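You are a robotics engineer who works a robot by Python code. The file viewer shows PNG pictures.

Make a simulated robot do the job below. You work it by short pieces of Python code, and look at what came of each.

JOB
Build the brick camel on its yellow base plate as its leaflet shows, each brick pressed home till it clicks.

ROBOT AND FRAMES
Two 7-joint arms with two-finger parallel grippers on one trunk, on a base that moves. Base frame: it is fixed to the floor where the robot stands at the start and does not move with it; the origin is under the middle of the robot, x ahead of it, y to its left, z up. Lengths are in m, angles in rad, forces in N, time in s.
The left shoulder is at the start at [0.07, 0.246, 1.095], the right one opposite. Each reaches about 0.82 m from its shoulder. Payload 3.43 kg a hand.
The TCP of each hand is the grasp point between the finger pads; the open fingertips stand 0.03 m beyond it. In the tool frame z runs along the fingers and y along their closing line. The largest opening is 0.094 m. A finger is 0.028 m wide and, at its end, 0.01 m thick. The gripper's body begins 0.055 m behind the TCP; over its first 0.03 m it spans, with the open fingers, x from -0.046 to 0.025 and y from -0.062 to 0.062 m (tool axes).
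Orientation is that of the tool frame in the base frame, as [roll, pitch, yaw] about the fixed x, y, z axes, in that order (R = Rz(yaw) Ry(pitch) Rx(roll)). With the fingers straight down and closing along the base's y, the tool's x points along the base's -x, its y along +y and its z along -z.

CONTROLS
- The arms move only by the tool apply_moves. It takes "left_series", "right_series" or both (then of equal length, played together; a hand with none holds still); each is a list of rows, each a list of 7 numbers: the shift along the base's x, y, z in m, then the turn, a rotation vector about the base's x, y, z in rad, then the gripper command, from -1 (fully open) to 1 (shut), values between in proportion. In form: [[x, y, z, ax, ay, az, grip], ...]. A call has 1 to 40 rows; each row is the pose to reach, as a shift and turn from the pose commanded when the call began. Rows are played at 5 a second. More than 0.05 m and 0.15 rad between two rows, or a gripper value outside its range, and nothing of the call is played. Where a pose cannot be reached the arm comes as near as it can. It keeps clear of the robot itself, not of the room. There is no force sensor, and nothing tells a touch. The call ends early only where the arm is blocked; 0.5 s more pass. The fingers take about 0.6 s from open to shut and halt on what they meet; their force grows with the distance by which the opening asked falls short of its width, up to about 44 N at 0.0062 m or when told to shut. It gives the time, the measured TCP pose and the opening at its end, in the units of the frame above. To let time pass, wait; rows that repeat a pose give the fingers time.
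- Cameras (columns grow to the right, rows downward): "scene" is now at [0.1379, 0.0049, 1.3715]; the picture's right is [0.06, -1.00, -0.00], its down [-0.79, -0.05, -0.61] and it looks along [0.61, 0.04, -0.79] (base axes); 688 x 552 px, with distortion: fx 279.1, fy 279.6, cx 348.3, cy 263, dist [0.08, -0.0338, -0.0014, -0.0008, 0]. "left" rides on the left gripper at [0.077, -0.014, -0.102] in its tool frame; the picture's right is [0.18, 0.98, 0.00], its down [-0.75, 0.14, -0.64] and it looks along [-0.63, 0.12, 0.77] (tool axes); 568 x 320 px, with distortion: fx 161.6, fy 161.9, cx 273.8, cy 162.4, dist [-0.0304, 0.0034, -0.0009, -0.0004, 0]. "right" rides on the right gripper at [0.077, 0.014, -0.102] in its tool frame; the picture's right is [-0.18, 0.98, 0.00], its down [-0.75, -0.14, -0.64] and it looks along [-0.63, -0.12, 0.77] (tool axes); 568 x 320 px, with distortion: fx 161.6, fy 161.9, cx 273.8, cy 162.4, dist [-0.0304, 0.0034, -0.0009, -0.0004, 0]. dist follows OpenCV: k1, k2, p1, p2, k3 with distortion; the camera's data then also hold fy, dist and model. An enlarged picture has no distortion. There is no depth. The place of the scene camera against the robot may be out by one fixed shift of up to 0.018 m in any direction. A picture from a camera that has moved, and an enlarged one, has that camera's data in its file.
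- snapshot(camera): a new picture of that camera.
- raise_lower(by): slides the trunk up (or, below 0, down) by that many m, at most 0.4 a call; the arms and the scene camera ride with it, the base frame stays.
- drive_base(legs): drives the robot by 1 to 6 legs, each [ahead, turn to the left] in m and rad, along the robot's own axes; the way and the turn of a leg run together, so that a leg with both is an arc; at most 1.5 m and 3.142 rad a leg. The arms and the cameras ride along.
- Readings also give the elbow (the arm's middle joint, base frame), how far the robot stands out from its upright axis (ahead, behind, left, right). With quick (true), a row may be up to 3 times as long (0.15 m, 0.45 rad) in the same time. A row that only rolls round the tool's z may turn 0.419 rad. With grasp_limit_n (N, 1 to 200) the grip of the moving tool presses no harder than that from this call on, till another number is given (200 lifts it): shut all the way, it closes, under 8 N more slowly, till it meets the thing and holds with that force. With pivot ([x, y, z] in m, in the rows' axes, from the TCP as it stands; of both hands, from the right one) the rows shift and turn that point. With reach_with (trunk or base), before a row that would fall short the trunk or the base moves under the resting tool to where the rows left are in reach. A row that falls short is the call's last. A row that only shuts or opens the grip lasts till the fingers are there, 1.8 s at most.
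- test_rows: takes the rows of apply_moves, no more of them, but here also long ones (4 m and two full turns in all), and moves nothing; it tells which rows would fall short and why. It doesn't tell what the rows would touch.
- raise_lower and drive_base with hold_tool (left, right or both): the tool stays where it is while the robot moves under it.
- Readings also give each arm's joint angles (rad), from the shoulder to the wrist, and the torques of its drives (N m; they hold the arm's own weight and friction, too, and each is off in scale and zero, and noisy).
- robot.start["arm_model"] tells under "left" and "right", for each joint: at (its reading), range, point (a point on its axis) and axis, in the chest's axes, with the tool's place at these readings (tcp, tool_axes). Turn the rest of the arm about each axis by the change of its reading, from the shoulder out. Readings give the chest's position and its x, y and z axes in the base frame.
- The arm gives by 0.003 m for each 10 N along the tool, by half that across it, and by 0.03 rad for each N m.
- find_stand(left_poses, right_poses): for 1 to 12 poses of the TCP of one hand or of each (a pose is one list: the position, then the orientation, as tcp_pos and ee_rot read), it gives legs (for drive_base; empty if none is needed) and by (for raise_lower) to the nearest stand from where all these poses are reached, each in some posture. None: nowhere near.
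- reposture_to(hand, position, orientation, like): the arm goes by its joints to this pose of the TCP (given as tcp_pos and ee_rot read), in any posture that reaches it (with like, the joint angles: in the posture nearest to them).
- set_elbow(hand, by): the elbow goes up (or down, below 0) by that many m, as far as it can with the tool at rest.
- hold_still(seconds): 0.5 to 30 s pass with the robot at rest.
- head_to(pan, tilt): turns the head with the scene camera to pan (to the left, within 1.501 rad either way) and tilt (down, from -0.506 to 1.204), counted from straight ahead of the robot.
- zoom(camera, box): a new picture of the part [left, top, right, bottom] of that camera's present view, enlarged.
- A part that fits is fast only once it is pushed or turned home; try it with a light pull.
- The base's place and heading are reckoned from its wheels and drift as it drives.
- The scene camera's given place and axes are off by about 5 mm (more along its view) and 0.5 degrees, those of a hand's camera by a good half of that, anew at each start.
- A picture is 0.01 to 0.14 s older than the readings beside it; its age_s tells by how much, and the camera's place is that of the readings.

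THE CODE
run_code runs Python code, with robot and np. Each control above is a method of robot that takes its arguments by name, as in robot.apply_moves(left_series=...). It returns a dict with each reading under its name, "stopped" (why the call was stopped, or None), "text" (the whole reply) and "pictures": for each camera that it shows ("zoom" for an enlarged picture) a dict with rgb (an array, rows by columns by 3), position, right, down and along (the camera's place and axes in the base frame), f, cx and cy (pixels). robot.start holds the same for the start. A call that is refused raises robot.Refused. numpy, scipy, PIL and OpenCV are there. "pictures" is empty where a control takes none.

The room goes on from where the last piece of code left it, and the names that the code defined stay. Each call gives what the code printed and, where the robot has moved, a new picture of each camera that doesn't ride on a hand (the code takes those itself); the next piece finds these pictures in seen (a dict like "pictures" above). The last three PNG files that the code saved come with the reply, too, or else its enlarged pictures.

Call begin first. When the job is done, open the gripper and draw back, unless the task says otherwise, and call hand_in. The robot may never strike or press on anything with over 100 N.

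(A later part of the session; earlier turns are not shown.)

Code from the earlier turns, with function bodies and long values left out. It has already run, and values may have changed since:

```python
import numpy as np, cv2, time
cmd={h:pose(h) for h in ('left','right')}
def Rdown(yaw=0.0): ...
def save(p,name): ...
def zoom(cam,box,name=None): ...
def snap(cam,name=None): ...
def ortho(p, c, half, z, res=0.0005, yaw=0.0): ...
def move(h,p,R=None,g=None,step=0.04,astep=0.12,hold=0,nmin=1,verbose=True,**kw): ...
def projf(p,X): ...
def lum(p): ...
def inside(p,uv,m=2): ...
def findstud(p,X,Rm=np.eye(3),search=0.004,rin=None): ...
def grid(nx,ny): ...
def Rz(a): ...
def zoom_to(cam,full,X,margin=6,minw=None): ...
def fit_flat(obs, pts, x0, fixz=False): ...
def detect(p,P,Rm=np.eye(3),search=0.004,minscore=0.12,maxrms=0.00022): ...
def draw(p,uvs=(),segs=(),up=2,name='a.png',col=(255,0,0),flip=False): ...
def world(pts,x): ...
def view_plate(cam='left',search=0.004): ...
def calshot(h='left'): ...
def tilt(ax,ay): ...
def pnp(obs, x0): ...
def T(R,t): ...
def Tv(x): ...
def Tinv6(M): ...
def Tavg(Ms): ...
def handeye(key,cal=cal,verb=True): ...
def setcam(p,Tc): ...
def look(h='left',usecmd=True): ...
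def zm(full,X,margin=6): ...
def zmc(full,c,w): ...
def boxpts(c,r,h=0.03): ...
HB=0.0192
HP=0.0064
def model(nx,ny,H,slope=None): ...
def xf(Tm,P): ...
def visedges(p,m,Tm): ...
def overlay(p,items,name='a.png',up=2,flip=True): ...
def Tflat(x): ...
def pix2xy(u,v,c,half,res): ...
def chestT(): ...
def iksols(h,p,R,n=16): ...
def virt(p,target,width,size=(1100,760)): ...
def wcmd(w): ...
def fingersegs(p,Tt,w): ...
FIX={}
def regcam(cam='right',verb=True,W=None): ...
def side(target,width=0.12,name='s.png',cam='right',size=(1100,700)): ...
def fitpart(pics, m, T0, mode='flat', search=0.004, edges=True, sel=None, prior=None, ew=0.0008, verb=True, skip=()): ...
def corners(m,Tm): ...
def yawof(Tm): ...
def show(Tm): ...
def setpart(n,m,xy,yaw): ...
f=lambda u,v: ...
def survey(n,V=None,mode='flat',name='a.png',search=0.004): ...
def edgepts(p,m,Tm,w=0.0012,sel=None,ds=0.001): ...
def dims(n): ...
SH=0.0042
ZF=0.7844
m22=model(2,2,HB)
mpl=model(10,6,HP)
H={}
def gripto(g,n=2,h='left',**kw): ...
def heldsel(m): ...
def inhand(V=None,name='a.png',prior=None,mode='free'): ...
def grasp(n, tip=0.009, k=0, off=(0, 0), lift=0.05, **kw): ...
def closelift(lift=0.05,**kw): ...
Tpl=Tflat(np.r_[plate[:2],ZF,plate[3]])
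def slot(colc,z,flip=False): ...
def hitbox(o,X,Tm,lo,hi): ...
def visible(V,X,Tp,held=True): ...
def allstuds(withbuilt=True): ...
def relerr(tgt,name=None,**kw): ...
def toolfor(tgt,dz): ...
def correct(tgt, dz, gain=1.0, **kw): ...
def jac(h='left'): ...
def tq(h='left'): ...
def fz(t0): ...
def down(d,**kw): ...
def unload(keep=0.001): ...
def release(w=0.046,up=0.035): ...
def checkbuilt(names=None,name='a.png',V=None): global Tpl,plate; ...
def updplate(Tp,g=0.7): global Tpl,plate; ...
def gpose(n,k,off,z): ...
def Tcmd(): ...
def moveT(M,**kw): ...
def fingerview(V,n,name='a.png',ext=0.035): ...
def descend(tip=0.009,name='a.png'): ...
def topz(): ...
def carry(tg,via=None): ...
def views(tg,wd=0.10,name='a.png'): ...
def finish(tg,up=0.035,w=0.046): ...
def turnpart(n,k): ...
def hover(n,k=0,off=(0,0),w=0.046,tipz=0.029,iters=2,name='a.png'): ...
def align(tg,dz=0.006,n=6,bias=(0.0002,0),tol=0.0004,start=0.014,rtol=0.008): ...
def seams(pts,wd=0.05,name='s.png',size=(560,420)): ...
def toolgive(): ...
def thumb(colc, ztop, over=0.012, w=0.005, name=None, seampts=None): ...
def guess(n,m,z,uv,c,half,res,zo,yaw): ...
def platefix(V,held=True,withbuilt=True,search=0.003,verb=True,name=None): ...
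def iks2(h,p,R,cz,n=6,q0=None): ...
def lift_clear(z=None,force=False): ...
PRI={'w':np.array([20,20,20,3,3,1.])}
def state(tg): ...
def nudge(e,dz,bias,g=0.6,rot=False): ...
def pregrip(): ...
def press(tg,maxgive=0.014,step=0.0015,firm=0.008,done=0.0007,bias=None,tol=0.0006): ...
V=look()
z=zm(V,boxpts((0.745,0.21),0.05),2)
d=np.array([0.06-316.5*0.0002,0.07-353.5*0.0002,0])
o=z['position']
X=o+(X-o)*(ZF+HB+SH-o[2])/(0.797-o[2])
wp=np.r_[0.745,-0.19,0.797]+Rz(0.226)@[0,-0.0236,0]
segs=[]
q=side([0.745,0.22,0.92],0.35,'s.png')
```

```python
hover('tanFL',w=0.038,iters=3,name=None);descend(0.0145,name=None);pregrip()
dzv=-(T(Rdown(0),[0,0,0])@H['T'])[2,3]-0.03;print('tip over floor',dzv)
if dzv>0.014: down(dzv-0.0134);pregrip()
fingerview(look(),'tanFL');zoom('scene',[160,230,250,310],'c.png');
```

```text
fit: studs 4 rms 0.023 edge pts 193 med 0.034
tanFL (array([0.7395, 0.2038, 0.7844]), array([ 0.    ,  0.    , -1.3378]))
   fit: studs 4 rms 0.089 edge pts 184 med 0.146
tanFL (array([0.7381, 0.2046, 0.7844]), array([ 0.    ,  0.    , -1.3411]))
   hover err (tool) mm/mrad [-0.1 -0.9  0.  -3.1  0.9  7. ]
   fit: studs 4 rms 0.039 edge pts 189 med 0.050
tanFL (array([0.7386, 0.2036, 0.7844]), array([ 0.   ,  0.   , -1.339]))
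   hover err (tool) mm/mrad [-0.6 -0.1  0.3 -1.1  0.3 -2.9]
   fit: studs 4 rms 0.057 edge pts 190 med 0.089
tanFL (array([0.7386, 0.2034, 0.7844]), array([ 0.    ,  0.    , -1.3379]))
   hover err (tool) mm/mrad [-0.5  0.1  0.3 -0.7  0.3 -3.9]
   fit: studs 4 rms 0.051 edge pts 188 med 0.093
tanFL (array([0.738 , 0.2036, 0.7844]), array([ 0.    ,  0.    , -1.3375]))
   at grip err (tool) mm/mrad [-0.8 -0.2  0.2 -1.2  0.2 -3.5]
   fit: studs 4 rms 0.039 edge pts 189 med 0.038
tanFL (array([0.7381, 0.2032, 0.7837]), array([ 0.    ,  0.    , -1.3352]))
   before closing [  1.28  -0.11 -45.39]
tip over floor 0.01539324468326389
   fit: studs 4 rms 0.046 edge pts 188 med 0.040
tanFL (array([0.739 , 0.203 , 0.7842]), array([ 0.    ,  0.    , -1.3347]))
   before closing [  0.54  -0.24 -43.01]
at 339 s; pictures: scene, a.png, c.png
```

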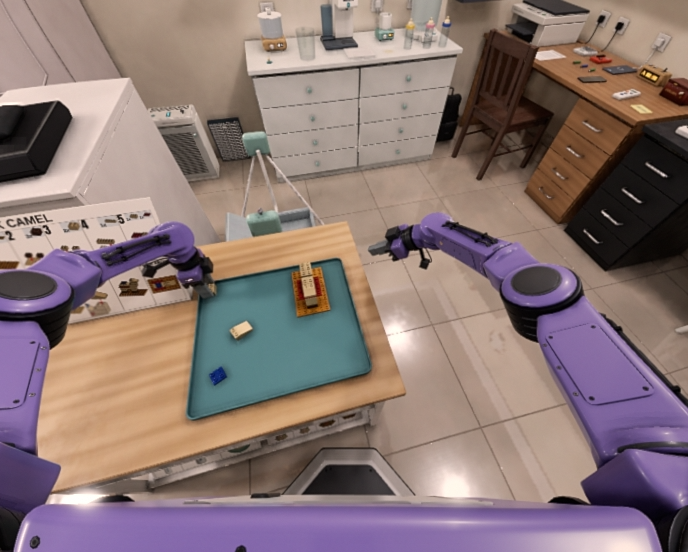

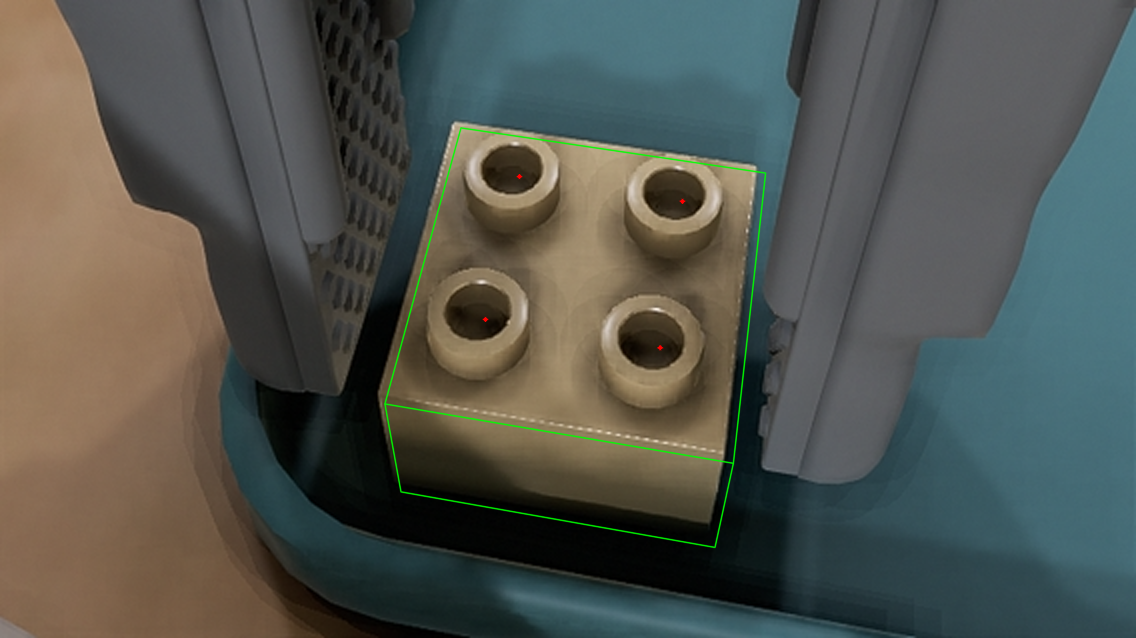

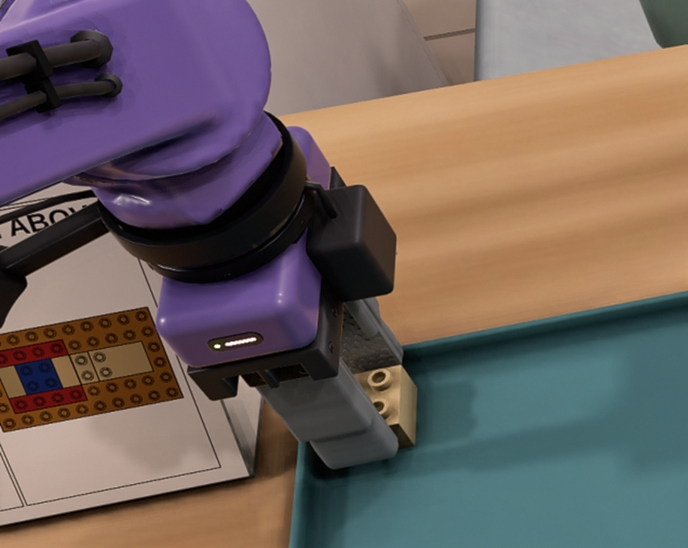

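```python
PRI['w']=np.array([20,20,60,5,5,1.])
gripto(1.0,3);inhand(name=None,prior=PRI['w'])
move('left',cmd['left'][0]+[0,0,0.03],step=0.01);inhand(name='b.png',prior=PRI['w'])
move('left',[0.70,0.10,0.875],step=0.03,verbose=False)
move('left',[0.70,0.08,0.875],Rdown(0.226),verbose=False)
V,Tb=inhand(name=None,prior=PRI['w'])
below=-(T(Rdown(0),[0,0,0])@H['T'])[2,3]
move('left',[0.70,0.08,ZF+below+0.003],step=0.012,verbose=False)
move('left',[0.70,0.08,ZF+below-0.0012],step=0.002)
gripto(wcmd(0.044),3,verbose=False)
V=look();Tb=V['Tt']@H['T'];setpart('tanFL',m22,Tb[:2,3],yawof(Tb));H.pop('m')
move('left',cmd['left'][0]+[0,0,0.018],verbose=False);survey('tanFL');
```

```text
left at [0.7379 0.2038 0.8254] w 0.0302 err mm [-1.   0.7 -1.2] mrad [-5. -5.  1.] q [ 1.45  0.67  0.92  0.85 -0.8  -1.13 -0.96]  
   fit: studs 4 rms 0.055 edge pts 92 med 0.028
   in hand (mm, ahead/left/up of TCP) [  0.51   0.17 -42.89] rot mrad [-1.1 -2.   5.2]
left at [0.7374 0.2039 0.858 ] w 0.0302 err mm [-1.5  0.8  1.4] mrad [-2.  5. -3.] q [ 1.51  0.72  0.95  0.92 -0.84 -1.2  -0.89]  
   fit: studs 4 rms 0.065 edge pts 93 med 0.030
   in hand (mm, ahead/left/up of TCP) [  0.38   0.18 -42.82] rot mrad [-1.   2.5  3.7]
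   fit: studs 4 rms 0.081 edge pts 92 med 0.051
   in hand (mm, ahead/left/up of TCP) [  0.31   0.04 -42.61] rot mrad [-4.9 -5.2  1. ]
left at [0.699  0.0817 0.8275] w 0.0302 err mm [-1.   1.7  1.7] mrad [ 1.  0. -0.] q [ 1.69  0.52  0.57  1.26 -0.81 -0.87  0.93]  
   fit: studs 4 rms 0.054 edge pts 193 med 0.054
tanFL (array([0.6994, 0.0809, 0.7844]), array([0.    , 0.    , 0.2295]))
at 350 s; pictures: scene, b.png, a.png
```

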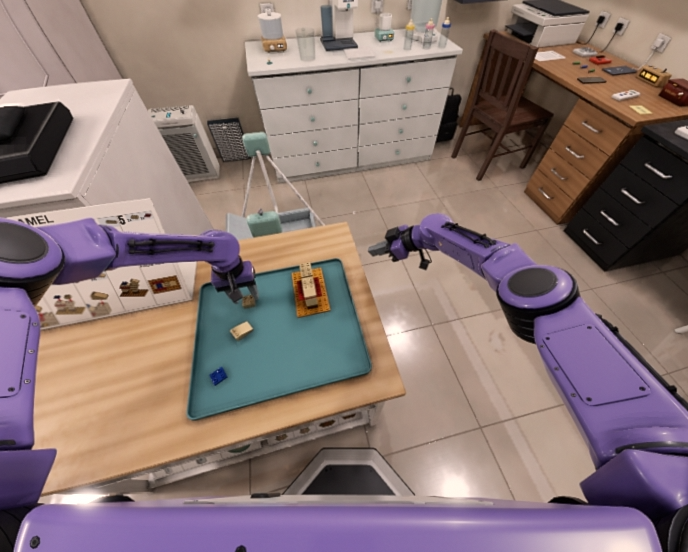

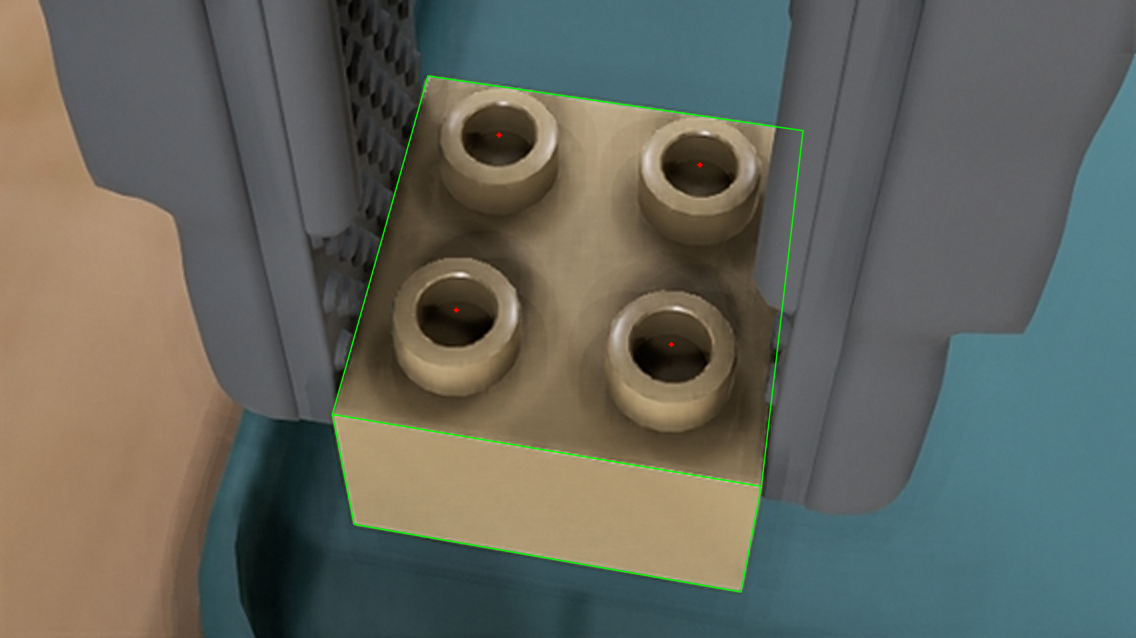

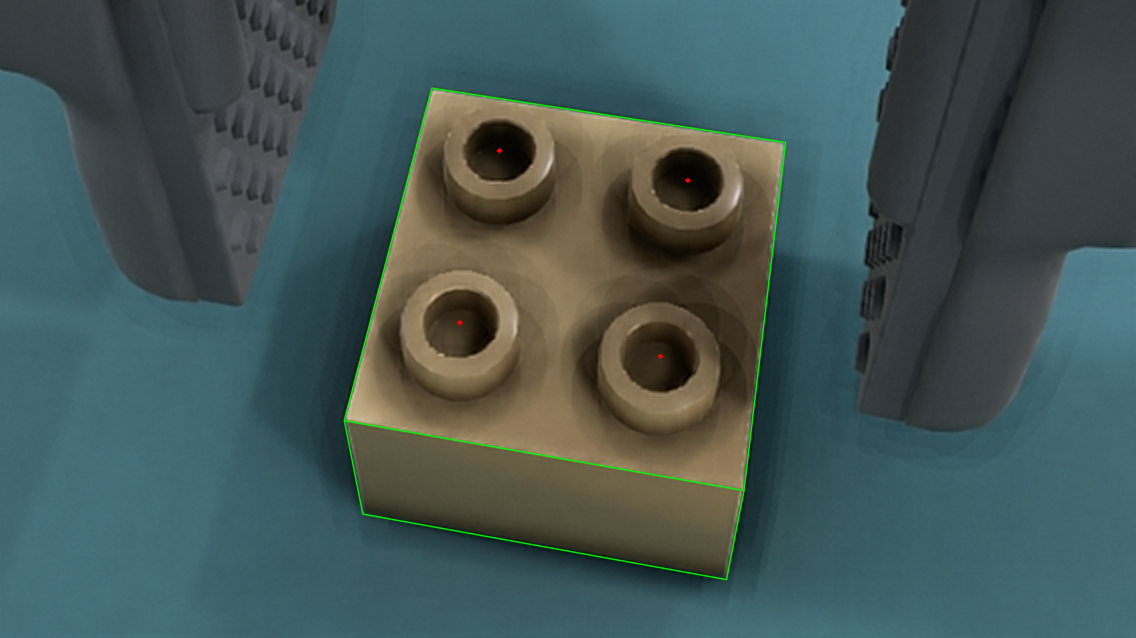

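```python
hover('tanFL',off=(-0.0012,0),w=0.044,name=None);descend(0.008,name=None);pregrip()
gripto(1.0,3);inhand(name=None,prior=PRI['w'])
move('left',cmd['left'][0]+[0,0,0.05],step=0.015);inhand(name=None,prior=PRI['w'])
tg=slot(6.5,HP+4*HB);carry(tg);e=align(tg,dz=0.005,bias=(0.0002,0),n=8,tol=0.00035);views(tg,0.10)
```

```text
fit: studs 4 rms 0.072 edge pts 193 med 0.167
tanFL (array([0.6985, 0.0806, 0.7844]), array([0.    , 0.    , 0.2314]))
   fit: studs 4 rms 0.061 edge pts 193 med 0.057
tanFL (array([0.6988, 0.081 , 0.7844]), array([0.    , 0.    , 0.2315]))
   hover err (tool) mm/mrad [-1.5 -0.4  1.3  0.6 -0.  -3. ]
   fit: studs 4 rms 0.064 edge pts 193 med 0.054
tanFL (array([0.6992, 0.0803, 0.7844]), array([0.    , 0.    , 0.2288]))
   hover err (tool) mm/mrad [-0.3 -0.5 -0.4  0.1  0.5  6. ]
   fit: studs 4 rms 0.067 edge pts 193 med 0.066
tanFL (array([0.6989, 0.0807, 0.7844]), array([0.    , 0.    , 0.2279]))
   at grip err (tool) mm/mrad [-0.3  0.   0.9  0.1  0.8  6.5]
   fit: studs 4 rms 0.055 edge pts 193 med 0.034
tanFL (array([0.6992, 0.0808, 0.784 ]), array([0.    , 0.    , 0.2293]))
   before closing [  1.79   0.04 -39.29]
left at [0.6967 0.0803 0.8237] w 0.03 err mm [-1.9 -0.   2.3] mrad [1. 0. 1.] q [ 1.7   0.52  0.57  1.27 -0.82 -0.87  0.94]  
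   fit: studs 4 rms 0.124 edge pts 93 med 0.030
   in hand (mm, ahead/left/up of TCP) [  2.46   0.22 -39.68] rot mrad [ 1.2 -8.5  4.5]
left at [0.697  0.0796 0.8734] w 0.03 err mm [-1.6 -0.7  2. ] mrad [1. 2. 1.] q [ 1.82  0.57  0.57  1.38 -0.82 -0.94  1.  ]  
   fit: studs 4 rms 0.083 edge pts 92 med 0.023
   in hand (mm, ahead/left/up of TCP) [  2.35  -0.   -39.62] rot mrad [-10.1   1.5   1.7]
left at [ 0.7636 -0.09    0.9436] w 0.03 err mm [-1.1 -0.4  0.8] mrad [ 0. -3. -2.] q [ 1.79  0.13  0.7   1.   -0.51 -1.24  1.14]  
cmdz 0.9212 | slot mm [-0.64 -0.3  15.77] mrad [-2. -4. -1.] | hand [  2.4  -0.1 -39.9] [-10.   2.   2.] | give [-0.9 -0.3  2. ] | Fz 0.0 | n 21
cmdz 0.9105 | slot mm [-1.57 -0.02  4.13] mrad [-1. -8. -2.] | hand [  2.4   0.  -39.6] [-9. -2.  1.] | give [-2.3 -0.6  0.9] | Fz 0.8 | n 20
cmdz 0.9113 | slot mm [-0.41  0.29  4.3 ] mrad [-3. -7. -2.] | hand [  2.4  -0.1 -39.8] [-10.  -1.   1.] | give [-2.1 -0.2  0.3] | Fz 4.2 | n 19
cmdz 0.9120 | slot mm [0.65 0.34 5.39] mrad [-3. -6. -2.] | hand [  2.4  -0.1 -39.8] [-11.   1.   0.] | give [-1.4  0.1  0.8] | Fz -0.6 | n 19
cmdz 0.9116 | slot mm [0.71 0.2  5.56] mrad [-3. -6. -3.] | hand [  2.4   0.  -39.7] [-11.   0.  -0.] | give [-1.1  0.2  1.2] | Fz 1.1 | n 19
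cmdz 0.9111 | slot mm [0.79 0.21 4.12] mrad [-2. -6. -2.] | hand [  2.4  -0.  -39.8] [-10.  -0.   0.] | give [-0.9  0.4  0.5] | Fz 0.0 | n 19
cmdz 0.9119 | slot mm [-0.32 -0.25  4.59] mrad [-6. -6. -4.] | hand [  2.4  -0.1 -39.8] [-13.   0.  -1.] | give [-1.6 -0.1  0.1] | Fz 4.4 | n 19
cmdz 0.9124 | slot mm [-0.29  0.08  4.96] mrad [-3. -8. -3.] | hand [  2.3  -0.  -39.6] [-10.  -2.  -0.] | give [-1.7  0.  -0.3] | Fz 5.2 | n 19
cmdz 0.9124 | slot mm [-0.15 -0.09  5.3 ] mrad [-4. -6. -3.] | hand [  2.4  -0.1 -39.8] [-11.  -0.  -0.] | give [-1.9 -0.1  0.3] | Fz 2.5 | n 19
at 365 s; pictures: scene, s.png, a.png
```

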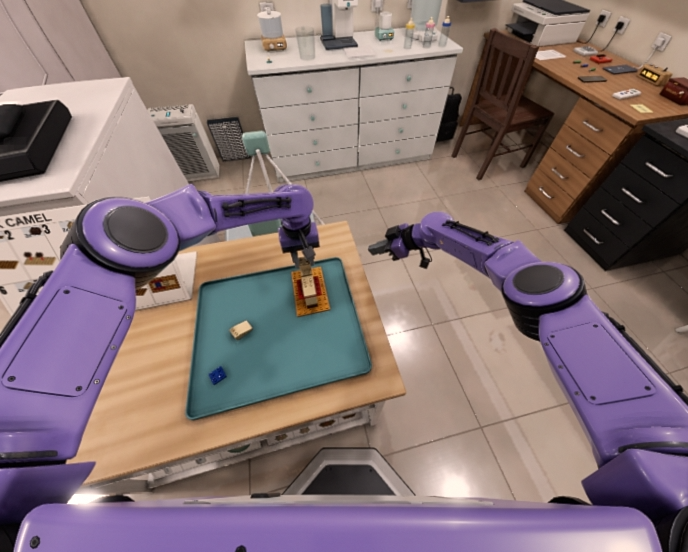

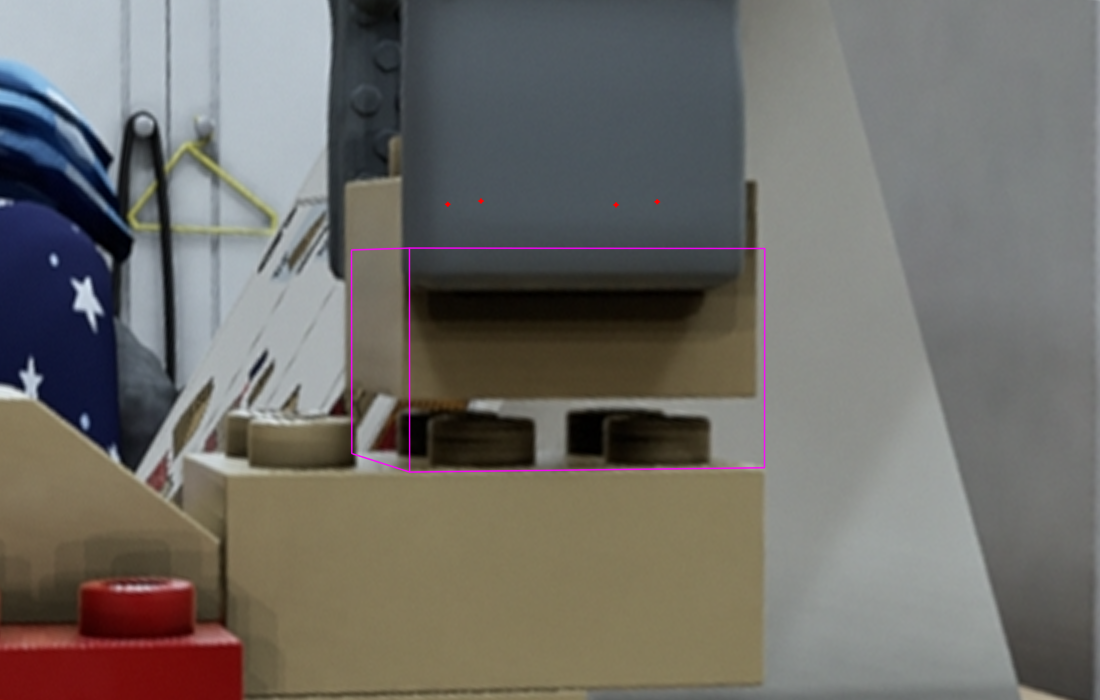

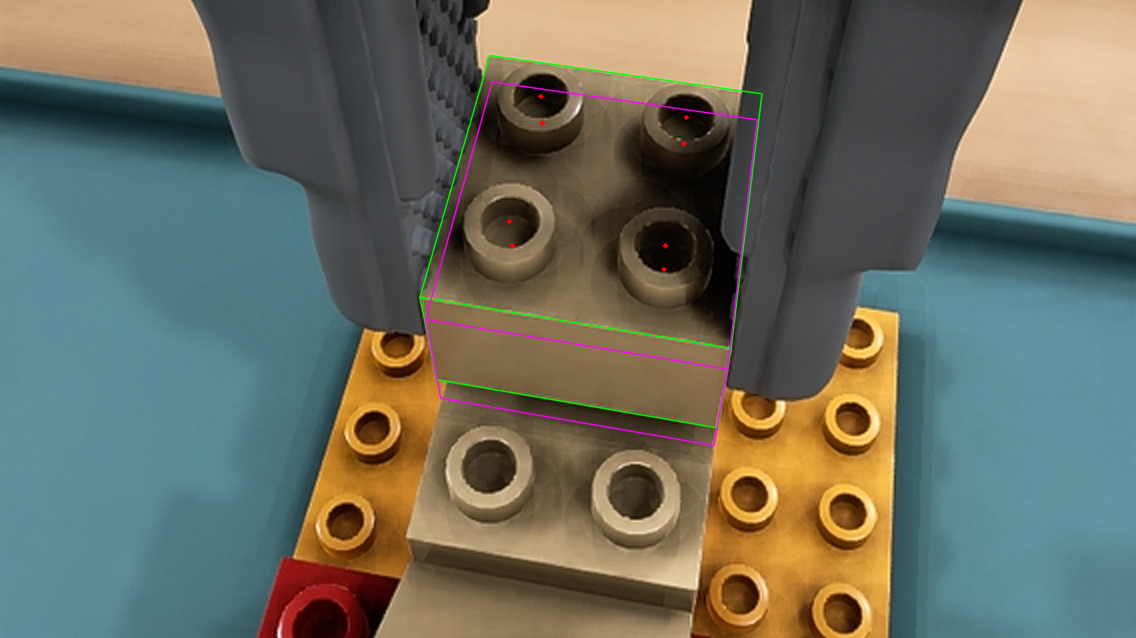

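```python
b=np.array([0.0005,0])
e=align(tg,dz=0.004,bias=b,start=None,n=6,rtol=0.012,tol=0.00035)
q=side(xf(Tpl@tg,[0,0,0.005]),0.06,'b.png')
ok=press(tg,firm=0.009,bias=b,tol=0.00075,done=0.0003)
if ok: finish(tg,w=0.046)
q=side(xf(Tpl,[0.01,0,0.085]),0.11,'s.png')
```

```text
cmdz 0.9124 | slot mm [-0.16 -0.07  5.3 ] mrad [-2. -6. -2.] | hand [  2.4  -0.  -39.8] [-9. -0.  1.] | give [-1.9 -0.1  0.3] | Fz 0.0 | n 19
cmdz 0.9111 | slot mm [-0.08 -0.17  5.47] mrad [-5. -6. -4.] | hand [  2.4  -0.1 -39.8] [-13.   0.  -1.] | give [-2.3 -0.3  1.8] | Fz -2.9 | n 19
cmdz 0.9096 | slot mm [ 0.38 -0.14  3.63] mrad [-3. -7. -3.] | hand [  2.3  -0.  -39.6] [-10.  -1.  -0.] | give [-2.  -0.4  1.2] | Fz -3.3 | n 19
cmdz 0.9081 | slot mm [ 0.52 -0.11  2.84] mrad [-2. -8. -2.] | hand [  2.4  -0.  -39.8] [-9. -2.  0.] | give [-2.  -0.3  2.1] | Fz -0.8 | n 19
cmdz 0.9066 | slot mm [ 0.51 -0.12  2.58] mrad [ -2. -10.  -1.] | hand [  2.4  -0.  -39.8] [-9. -1.  1.] | give [-2.1 -0.3  3.4] | Fz 0.9 | n 19
cmdz 0.9051 | slot mm [ 0.54 -0.15  2.34] mrad [-5. -9. -2.] | hand [  2.4  -0.1 -39.8] [-12.  -1.  -1.] | give [-2.  -0.3  4.6] | Fz -4.6 | n 19
cmdz 0.9036 | slot mm [ 0.54 -0.14  2.3 ] mrad [ -3. -10.  -1.] | hand [  2.4  -0.  -39.8] [-10.  -1.   0.] | give [-2.  -0.3  6.1] | Fz -7.3 | n 19
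cmdz 0.9021 | slot mm [ 0.67 -0.21  0.59] mrad [ -7. -16.  -3.] | hand [  2.6  -0.1 -39.9] [-14.  -4.  -1.] | give [-2.2 -0.4  6. ] | Fz -5.1 | n 19
cmdz 0.9006 | slot mm [-0.47 -0.22  0.33] mrad [-6.  1. -4.] | hand [  1.4  -0.1 -38.7] [-12.  11.  -2.] | give [-2.1 -0.3  6. ] | Fz -9.0 | n 19
cmdz 0.8991 | slot mm [-0.73 -0.19  0.66] mrad [-2.  5. -2.] | hand [  1.2  -0.1 -38.4] [-8. 14. -0.] | give [-2.1 -0.3  7.5] | Fz -11.2 | n 19
cmdz 0.8976 | slot mm [-0.66 -0.16  0.45] mrad [-2.  5. -1.] | hand [  1.2  -0.  -38.6] [-6. 15.  1.] | give [-2.1 -0.2  9. ] | Fz -14.4 | n 19
cmdz 0.8961 | slot mm [-0.64 -0.11  0.59] mrad [-2.  5. -0.] | hand [  1.3  -0.  -38.6] [-5. 14.  0.] | give [-2.1 -0.2 10.7] | Fz -13.8 | n 19
cmdz 0.8946 | slot mm [-0.66 -0.11  0.54] mrad [-3.  5.  0.] | hand [  1.3  -0.  -38.6] [-5. 15.  1.] | give [-2.1 -0.2 12.1] | Fz -19.3 | n 19
cmdz 0.8931 | slot mm [-0.63 -0.1   0.5 ] mrad [-2.  6.  1.] | hand [  1.3  -0.  -38.6] [-4. 15.  1.] | give [-2.1 -0.1 13.6] | Fz -22.3 | n 19
cmdz 0.8916 | slot mm [-0.65 -0.11  0.51] mrad [-3.  6.  1.] | hand [  1.3  -0.  -38.6] [-5. 15.  1.] | give [-2.1 -0.1 15.1] | Fz -23.2 | n 19
give limit
at 371 s; pictures: scene, b.png, s.png
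```

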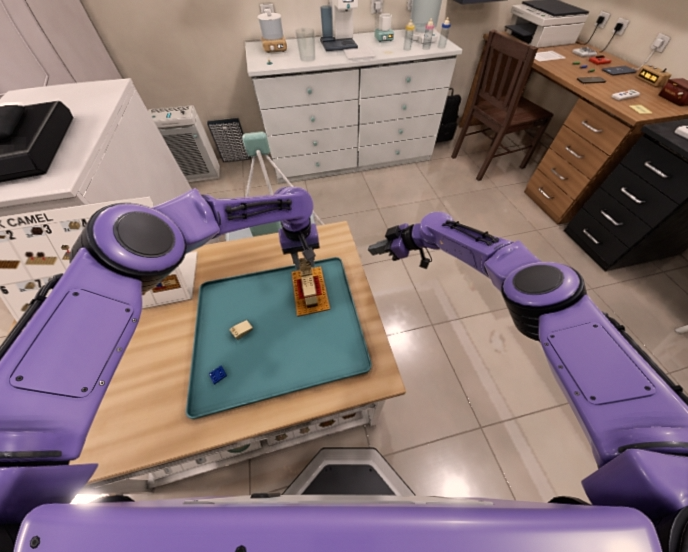

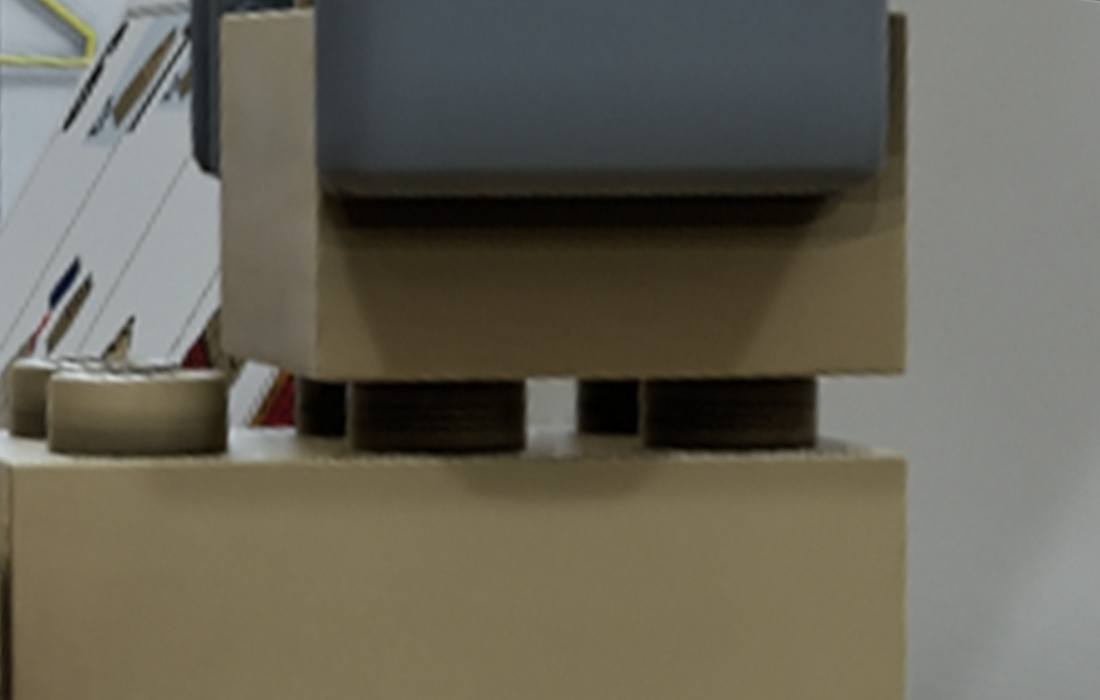

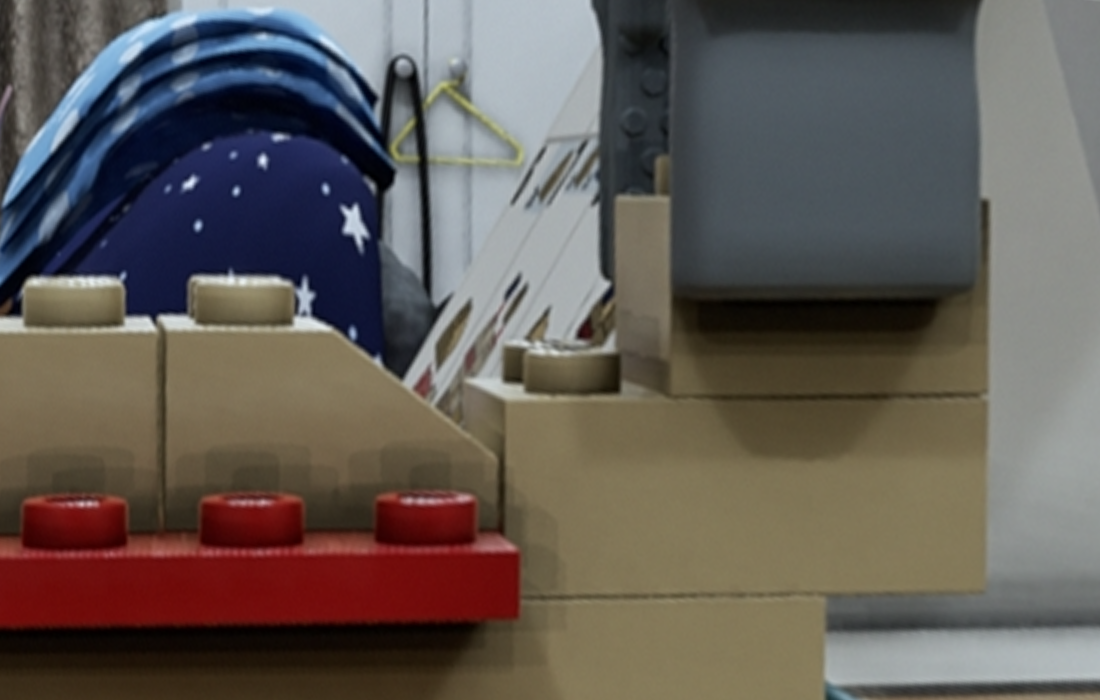

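```python
finish(tg,w=0.046)
q=side(xf(Tpl,[0.01,0,0.08]),0.11,'s.png')
```

```text
cmdz 0.9057 | slot mm [-0.67 -0.12  0.58] mrad [-1.  9.  0.] | hand [  1.2  -0.  -38.6] [-5. 15.  0.] | give [-2.  -0.2  1.1] | Fz -0.5 | n 19
   plate: studs 29 of 29 med 0.014 outl 0 off mm/mrad [ 1.   0.6 -0.4  2.5  3.  -3.2]
   fit: studs 4 rms 0.036 edge pts 193 med 0.049
tanFL vs slot mm [-0.49  0.03  0.44] mrad [ 2. 10.  3.]
at 375 s; pictures: scene, a.png, s.png
```

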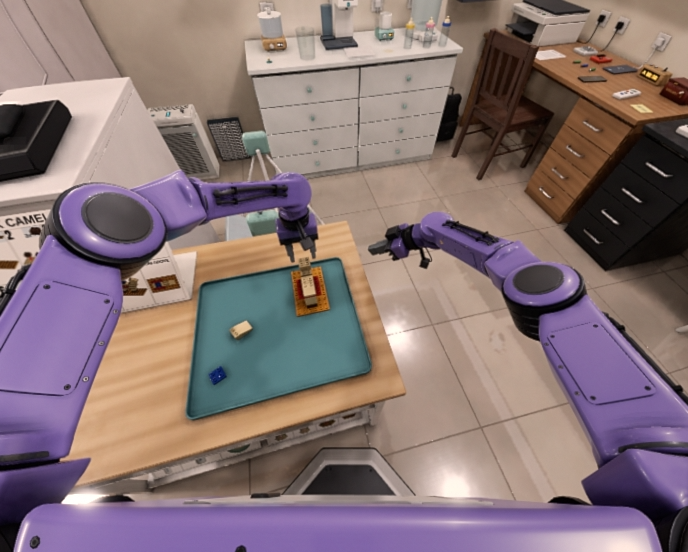

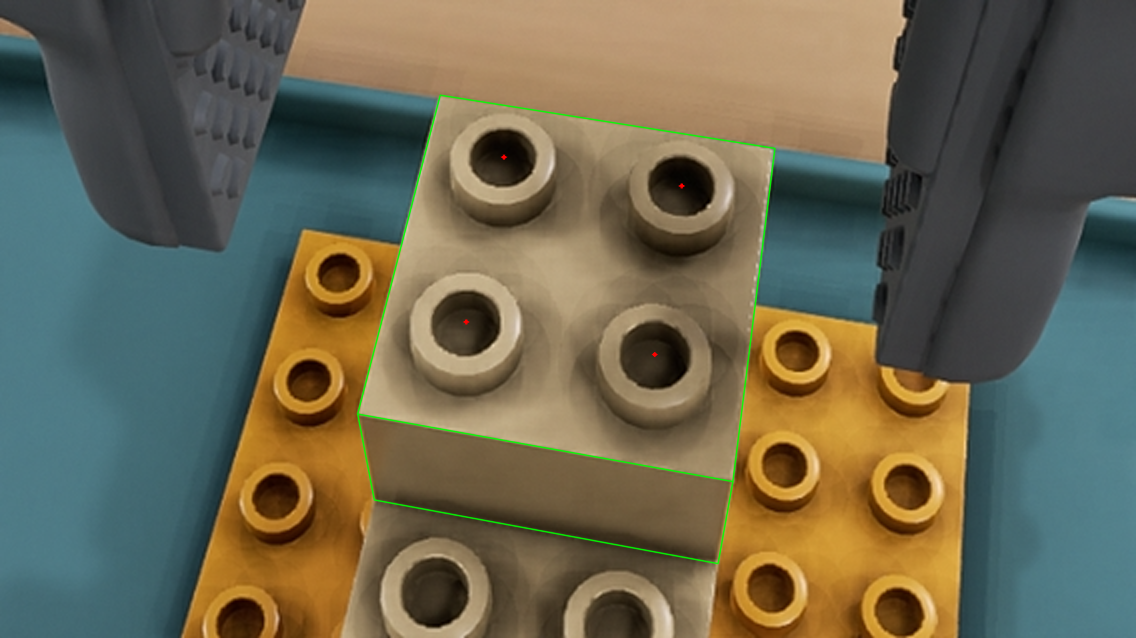

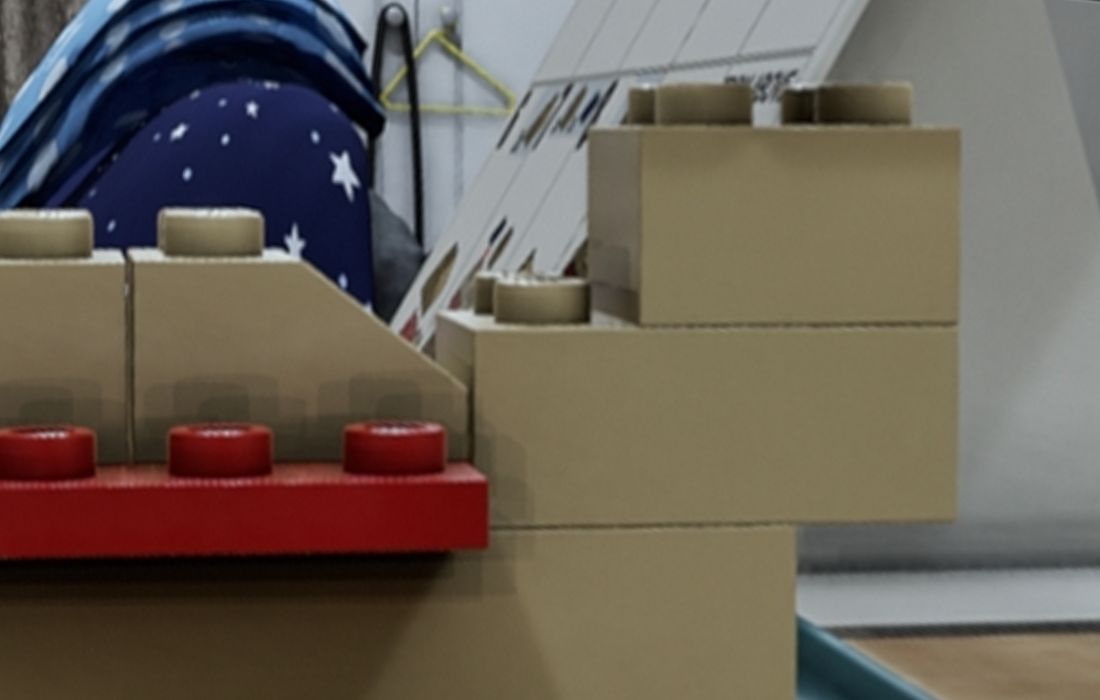

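```python
lift_clear()
move('left',[0.58,0.03,0.94],Rdown(0.4),verbose=False);move('left',[0.50,0.105,0.885],Rdown(0.66),verbose=False)
hover('blue',w=0.044,tipz=0.018,iters=3,name=None);descend(0.0015,name=None);pregrip()
dzv=-(T(Rdown(0),[0,0,0])@H['T'])[2,3]-0.03;print('tip over floor',dzv)
if dzv>0.0016: down(dzv-0.001);pregrip()
V=look();survey('blue',V,name=None);fingerview(V,'blue')
```

```text
fit: studs 4 rms 0.054 edge pts 167 med 0.084
blue (array([0.4928, 0.1124, 0.7844]), array([0.    , 0.    , 0.6576]))
   fit: studs 4 rms 0.048 edge pts 167 med 0.093
blue (array([0.4933, 0.1128, 0.7844]), array([0.    , 0.    , 0.6609]))
   hover err (tool) mm/mrad [-1.3 -1.8  0.4 -0.8 -2.5 -4.2]
   fit: studs 4 rms 0.060 edge pts 167 med 0.120
blue (array([0.4933, 0.112 , 0.7844]), array([0.    , 0.    , 0.6615]))
   hover err (tool) mm/mrad [-0.1  0.2 -0.  -0.9 -1.5 -3.6]
   fit: studs 4 rms 0.053 edge pts 167 med 0.067
blue (array([0.4925, 0.1129, 0.7844]), array([0.    , 0.    , 0.6598]))
   at grip err (tool) mm/mrad [0.5 1.  0.3 0.7 3.4 2.7]
   fit: studs 4 rms 0.045 edge pts 167 med 0.081
blue (array([0.4926, 0.113 , 0.784 ]), array([0.    , 0.    , 0.6596]))
   before closing [ -0.45   1.04 -32.14]
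tip over floor 0.0021439993905756627
   fit: studs 4 rms 0.042 edge pts 167 med 0.080
blue (array([0.4931, 0.1129, 0.7845]), array([0.    , 0.    , 0.6618]))
   before closing [ -0.65   1.03 -30.98]
   fit: studs 4 rms 0.044 edge pts 167 med 0.086
blue (array([0.4932, 0.1129, 0.7844]), array([0.    , 0.    , 0.6617]))
at 383 s; pictures: scene, a.png
```

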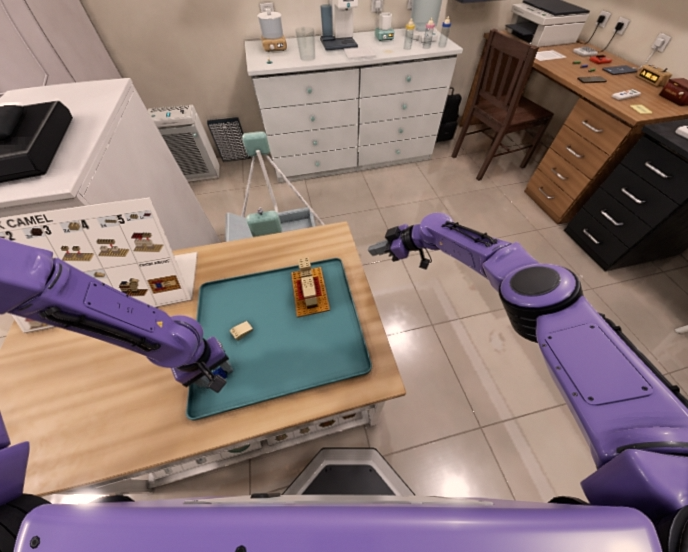

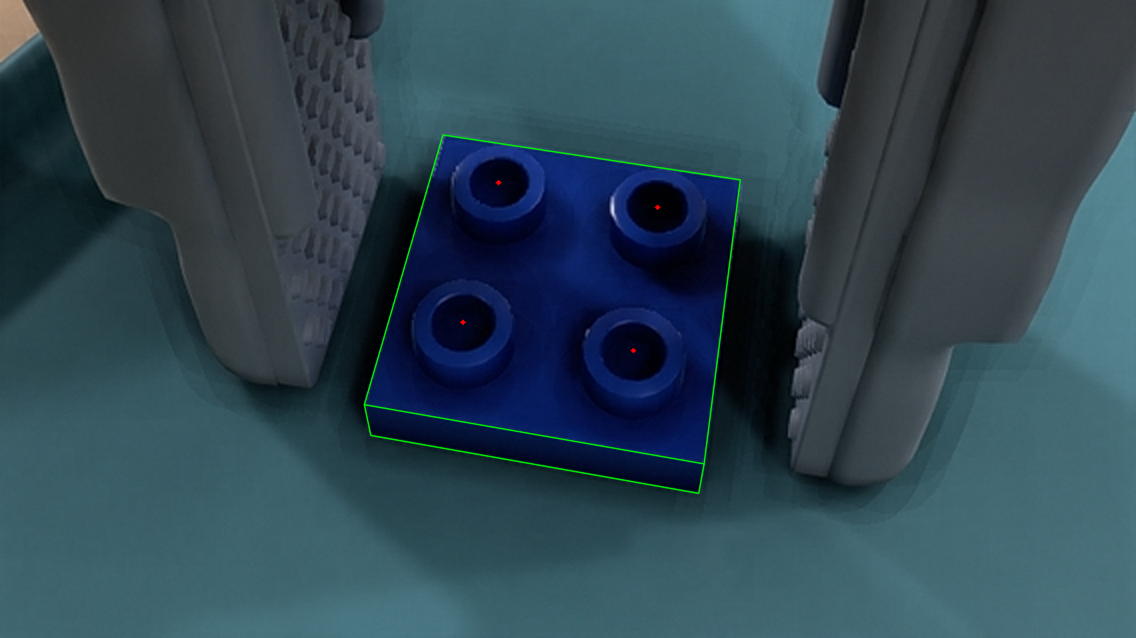

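```python
PRI['w']=np.array([30,20,200,25,25,2.])
gripto(1.0,3);inhand(name=None,prior=PRI['w'])
move('left',cmd['left'][0]+[0,0,0.05],step=0.015);inhand(name='b.png',prior=PRI['w']);H['anchor']=H['T'].copy()
_state=state
def state(tg):
    if H.get('anchor') is not None: H['T']=H['anchor'].copy()
    return _state(tg)
move('left',[0.56,0.04,0.93],Rdown(0.4),verbose=False)
tg=slot(2.5,2*HP+4*HB);carry(tg);e=align(tg,dz=0.0055,bias=(0.0001,0),n=8,tol=0.00035);views(tg,0.07)
```

```text
left at [0.4946 0.1132 0.8156] w 0.0306 err mm [0.1 1.3 1.2] mrad [ 1. -2.  3.] q [ 2.04  0.56  0.04  2.06 -1.76 -0.34  2.12]  
   fit: studs 4 rms 0.062 edge pts 92 med 0.055
   in hand (mm, ahead/left/up of TCP) [ -0.5    0.21 -31.08] rot mrad [-0.2  2.5 -1. ]
left at [0.4937 0.111  0.8674] w 0.0306 err mm [-0.8 -0.9  3. ] mrad [ 1. -2.  3.] q [ 2.25  0.52 -0.04  2.17 -1.5  -0.33  1.9 ]  
   fit: studs 4 rms 0.073 edge pts 89 med 0.049
   in hand (mm, ahead/left/up of TCP) [ -0.26   0.29 -31.44] rot mrad [-0.   2.5 -0.1]
left at [ 0.7058 -0.102   0.9495] w 0.0306 err mm [0.4 0.1 2.1] mrad [-2. -2.  0.] q [ 1.93  0.2   0.68  1.35 -0.63 -1.09  1.29]  
cmdz 0.9194 | slot mm [-0.04  0.31 15.09] mrad [-7. -4. -3.] | hand [ -0.3   0.2 -31.3] [-0.  1. -4.] | give [-0.2  0.6  0.9] | Fz 0.0 | n 15
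cmdz 0.9099 | slot mm [-0.59 -0.19  5.51] mrad [-7. -6. -2.] | hand [ -0.3   0.2 -31.1] [-0. -0. -3.] | give [-0.8  0.2  0.8] | Fz -0.1 | n 14
cmdz 0.9098 | slot mm [-0.59 -0.29  5.31] mrad [-8. -5. -2.] | hand [ -0.3   0.2 -31.1] [-0. -1. -3.] | give [-1.  -0.1  0.6] | Fz 2.7 | n 14
cmdz 0.9100 | slot mm [-0.32  0.18  5.37] mrad [-8. -5. -2.] | hand [ -0.3   0.2 -31.2] [-0. -0. -3.] | give [-1.2  0.2  0.5] | Fz 2.5 | n 14
cmdz 0.9102 | slot mm [-0.14  0.45  5.87] mrad [-7. -6. -2.] | hand [ -0.3   0.2 -31.2] [-0. -0. -3.] | give [-1.3  0.6  0.9] | Fz 4.1 | n 13
cmdz 0.9098 | slot mm [ 0.92 -0.83  5.9 ] mrad [-8. -5. -2.] | hand [ -0.3   0.2 -31.2] [-0. -0. -3.] | give [-0.1 -0.2  1.3] | Fz 1.9 | n 13
cmdz 0.9094 | slot mm [ 0.09 -0.46  5.55] mrad [-8. -5. -2.] | hand [ -0.3   0.2 -31.2] [-0. -0. -3.] | give [-0.5 -0.4  1.3] | Fz 3.7 | n 13
cmdz 0.9093 | slot mm [-0.16 -0.28  5.54] mrad [-7. -5. -2.] | hand [ -0.3   0.2 -31.2] [-0. -0. -3.] | give [-0.8 -0.5  1.4] | Fz 2.2 | n 14
at 394 s; pictures: scene, b.png, s.png, a.png
```

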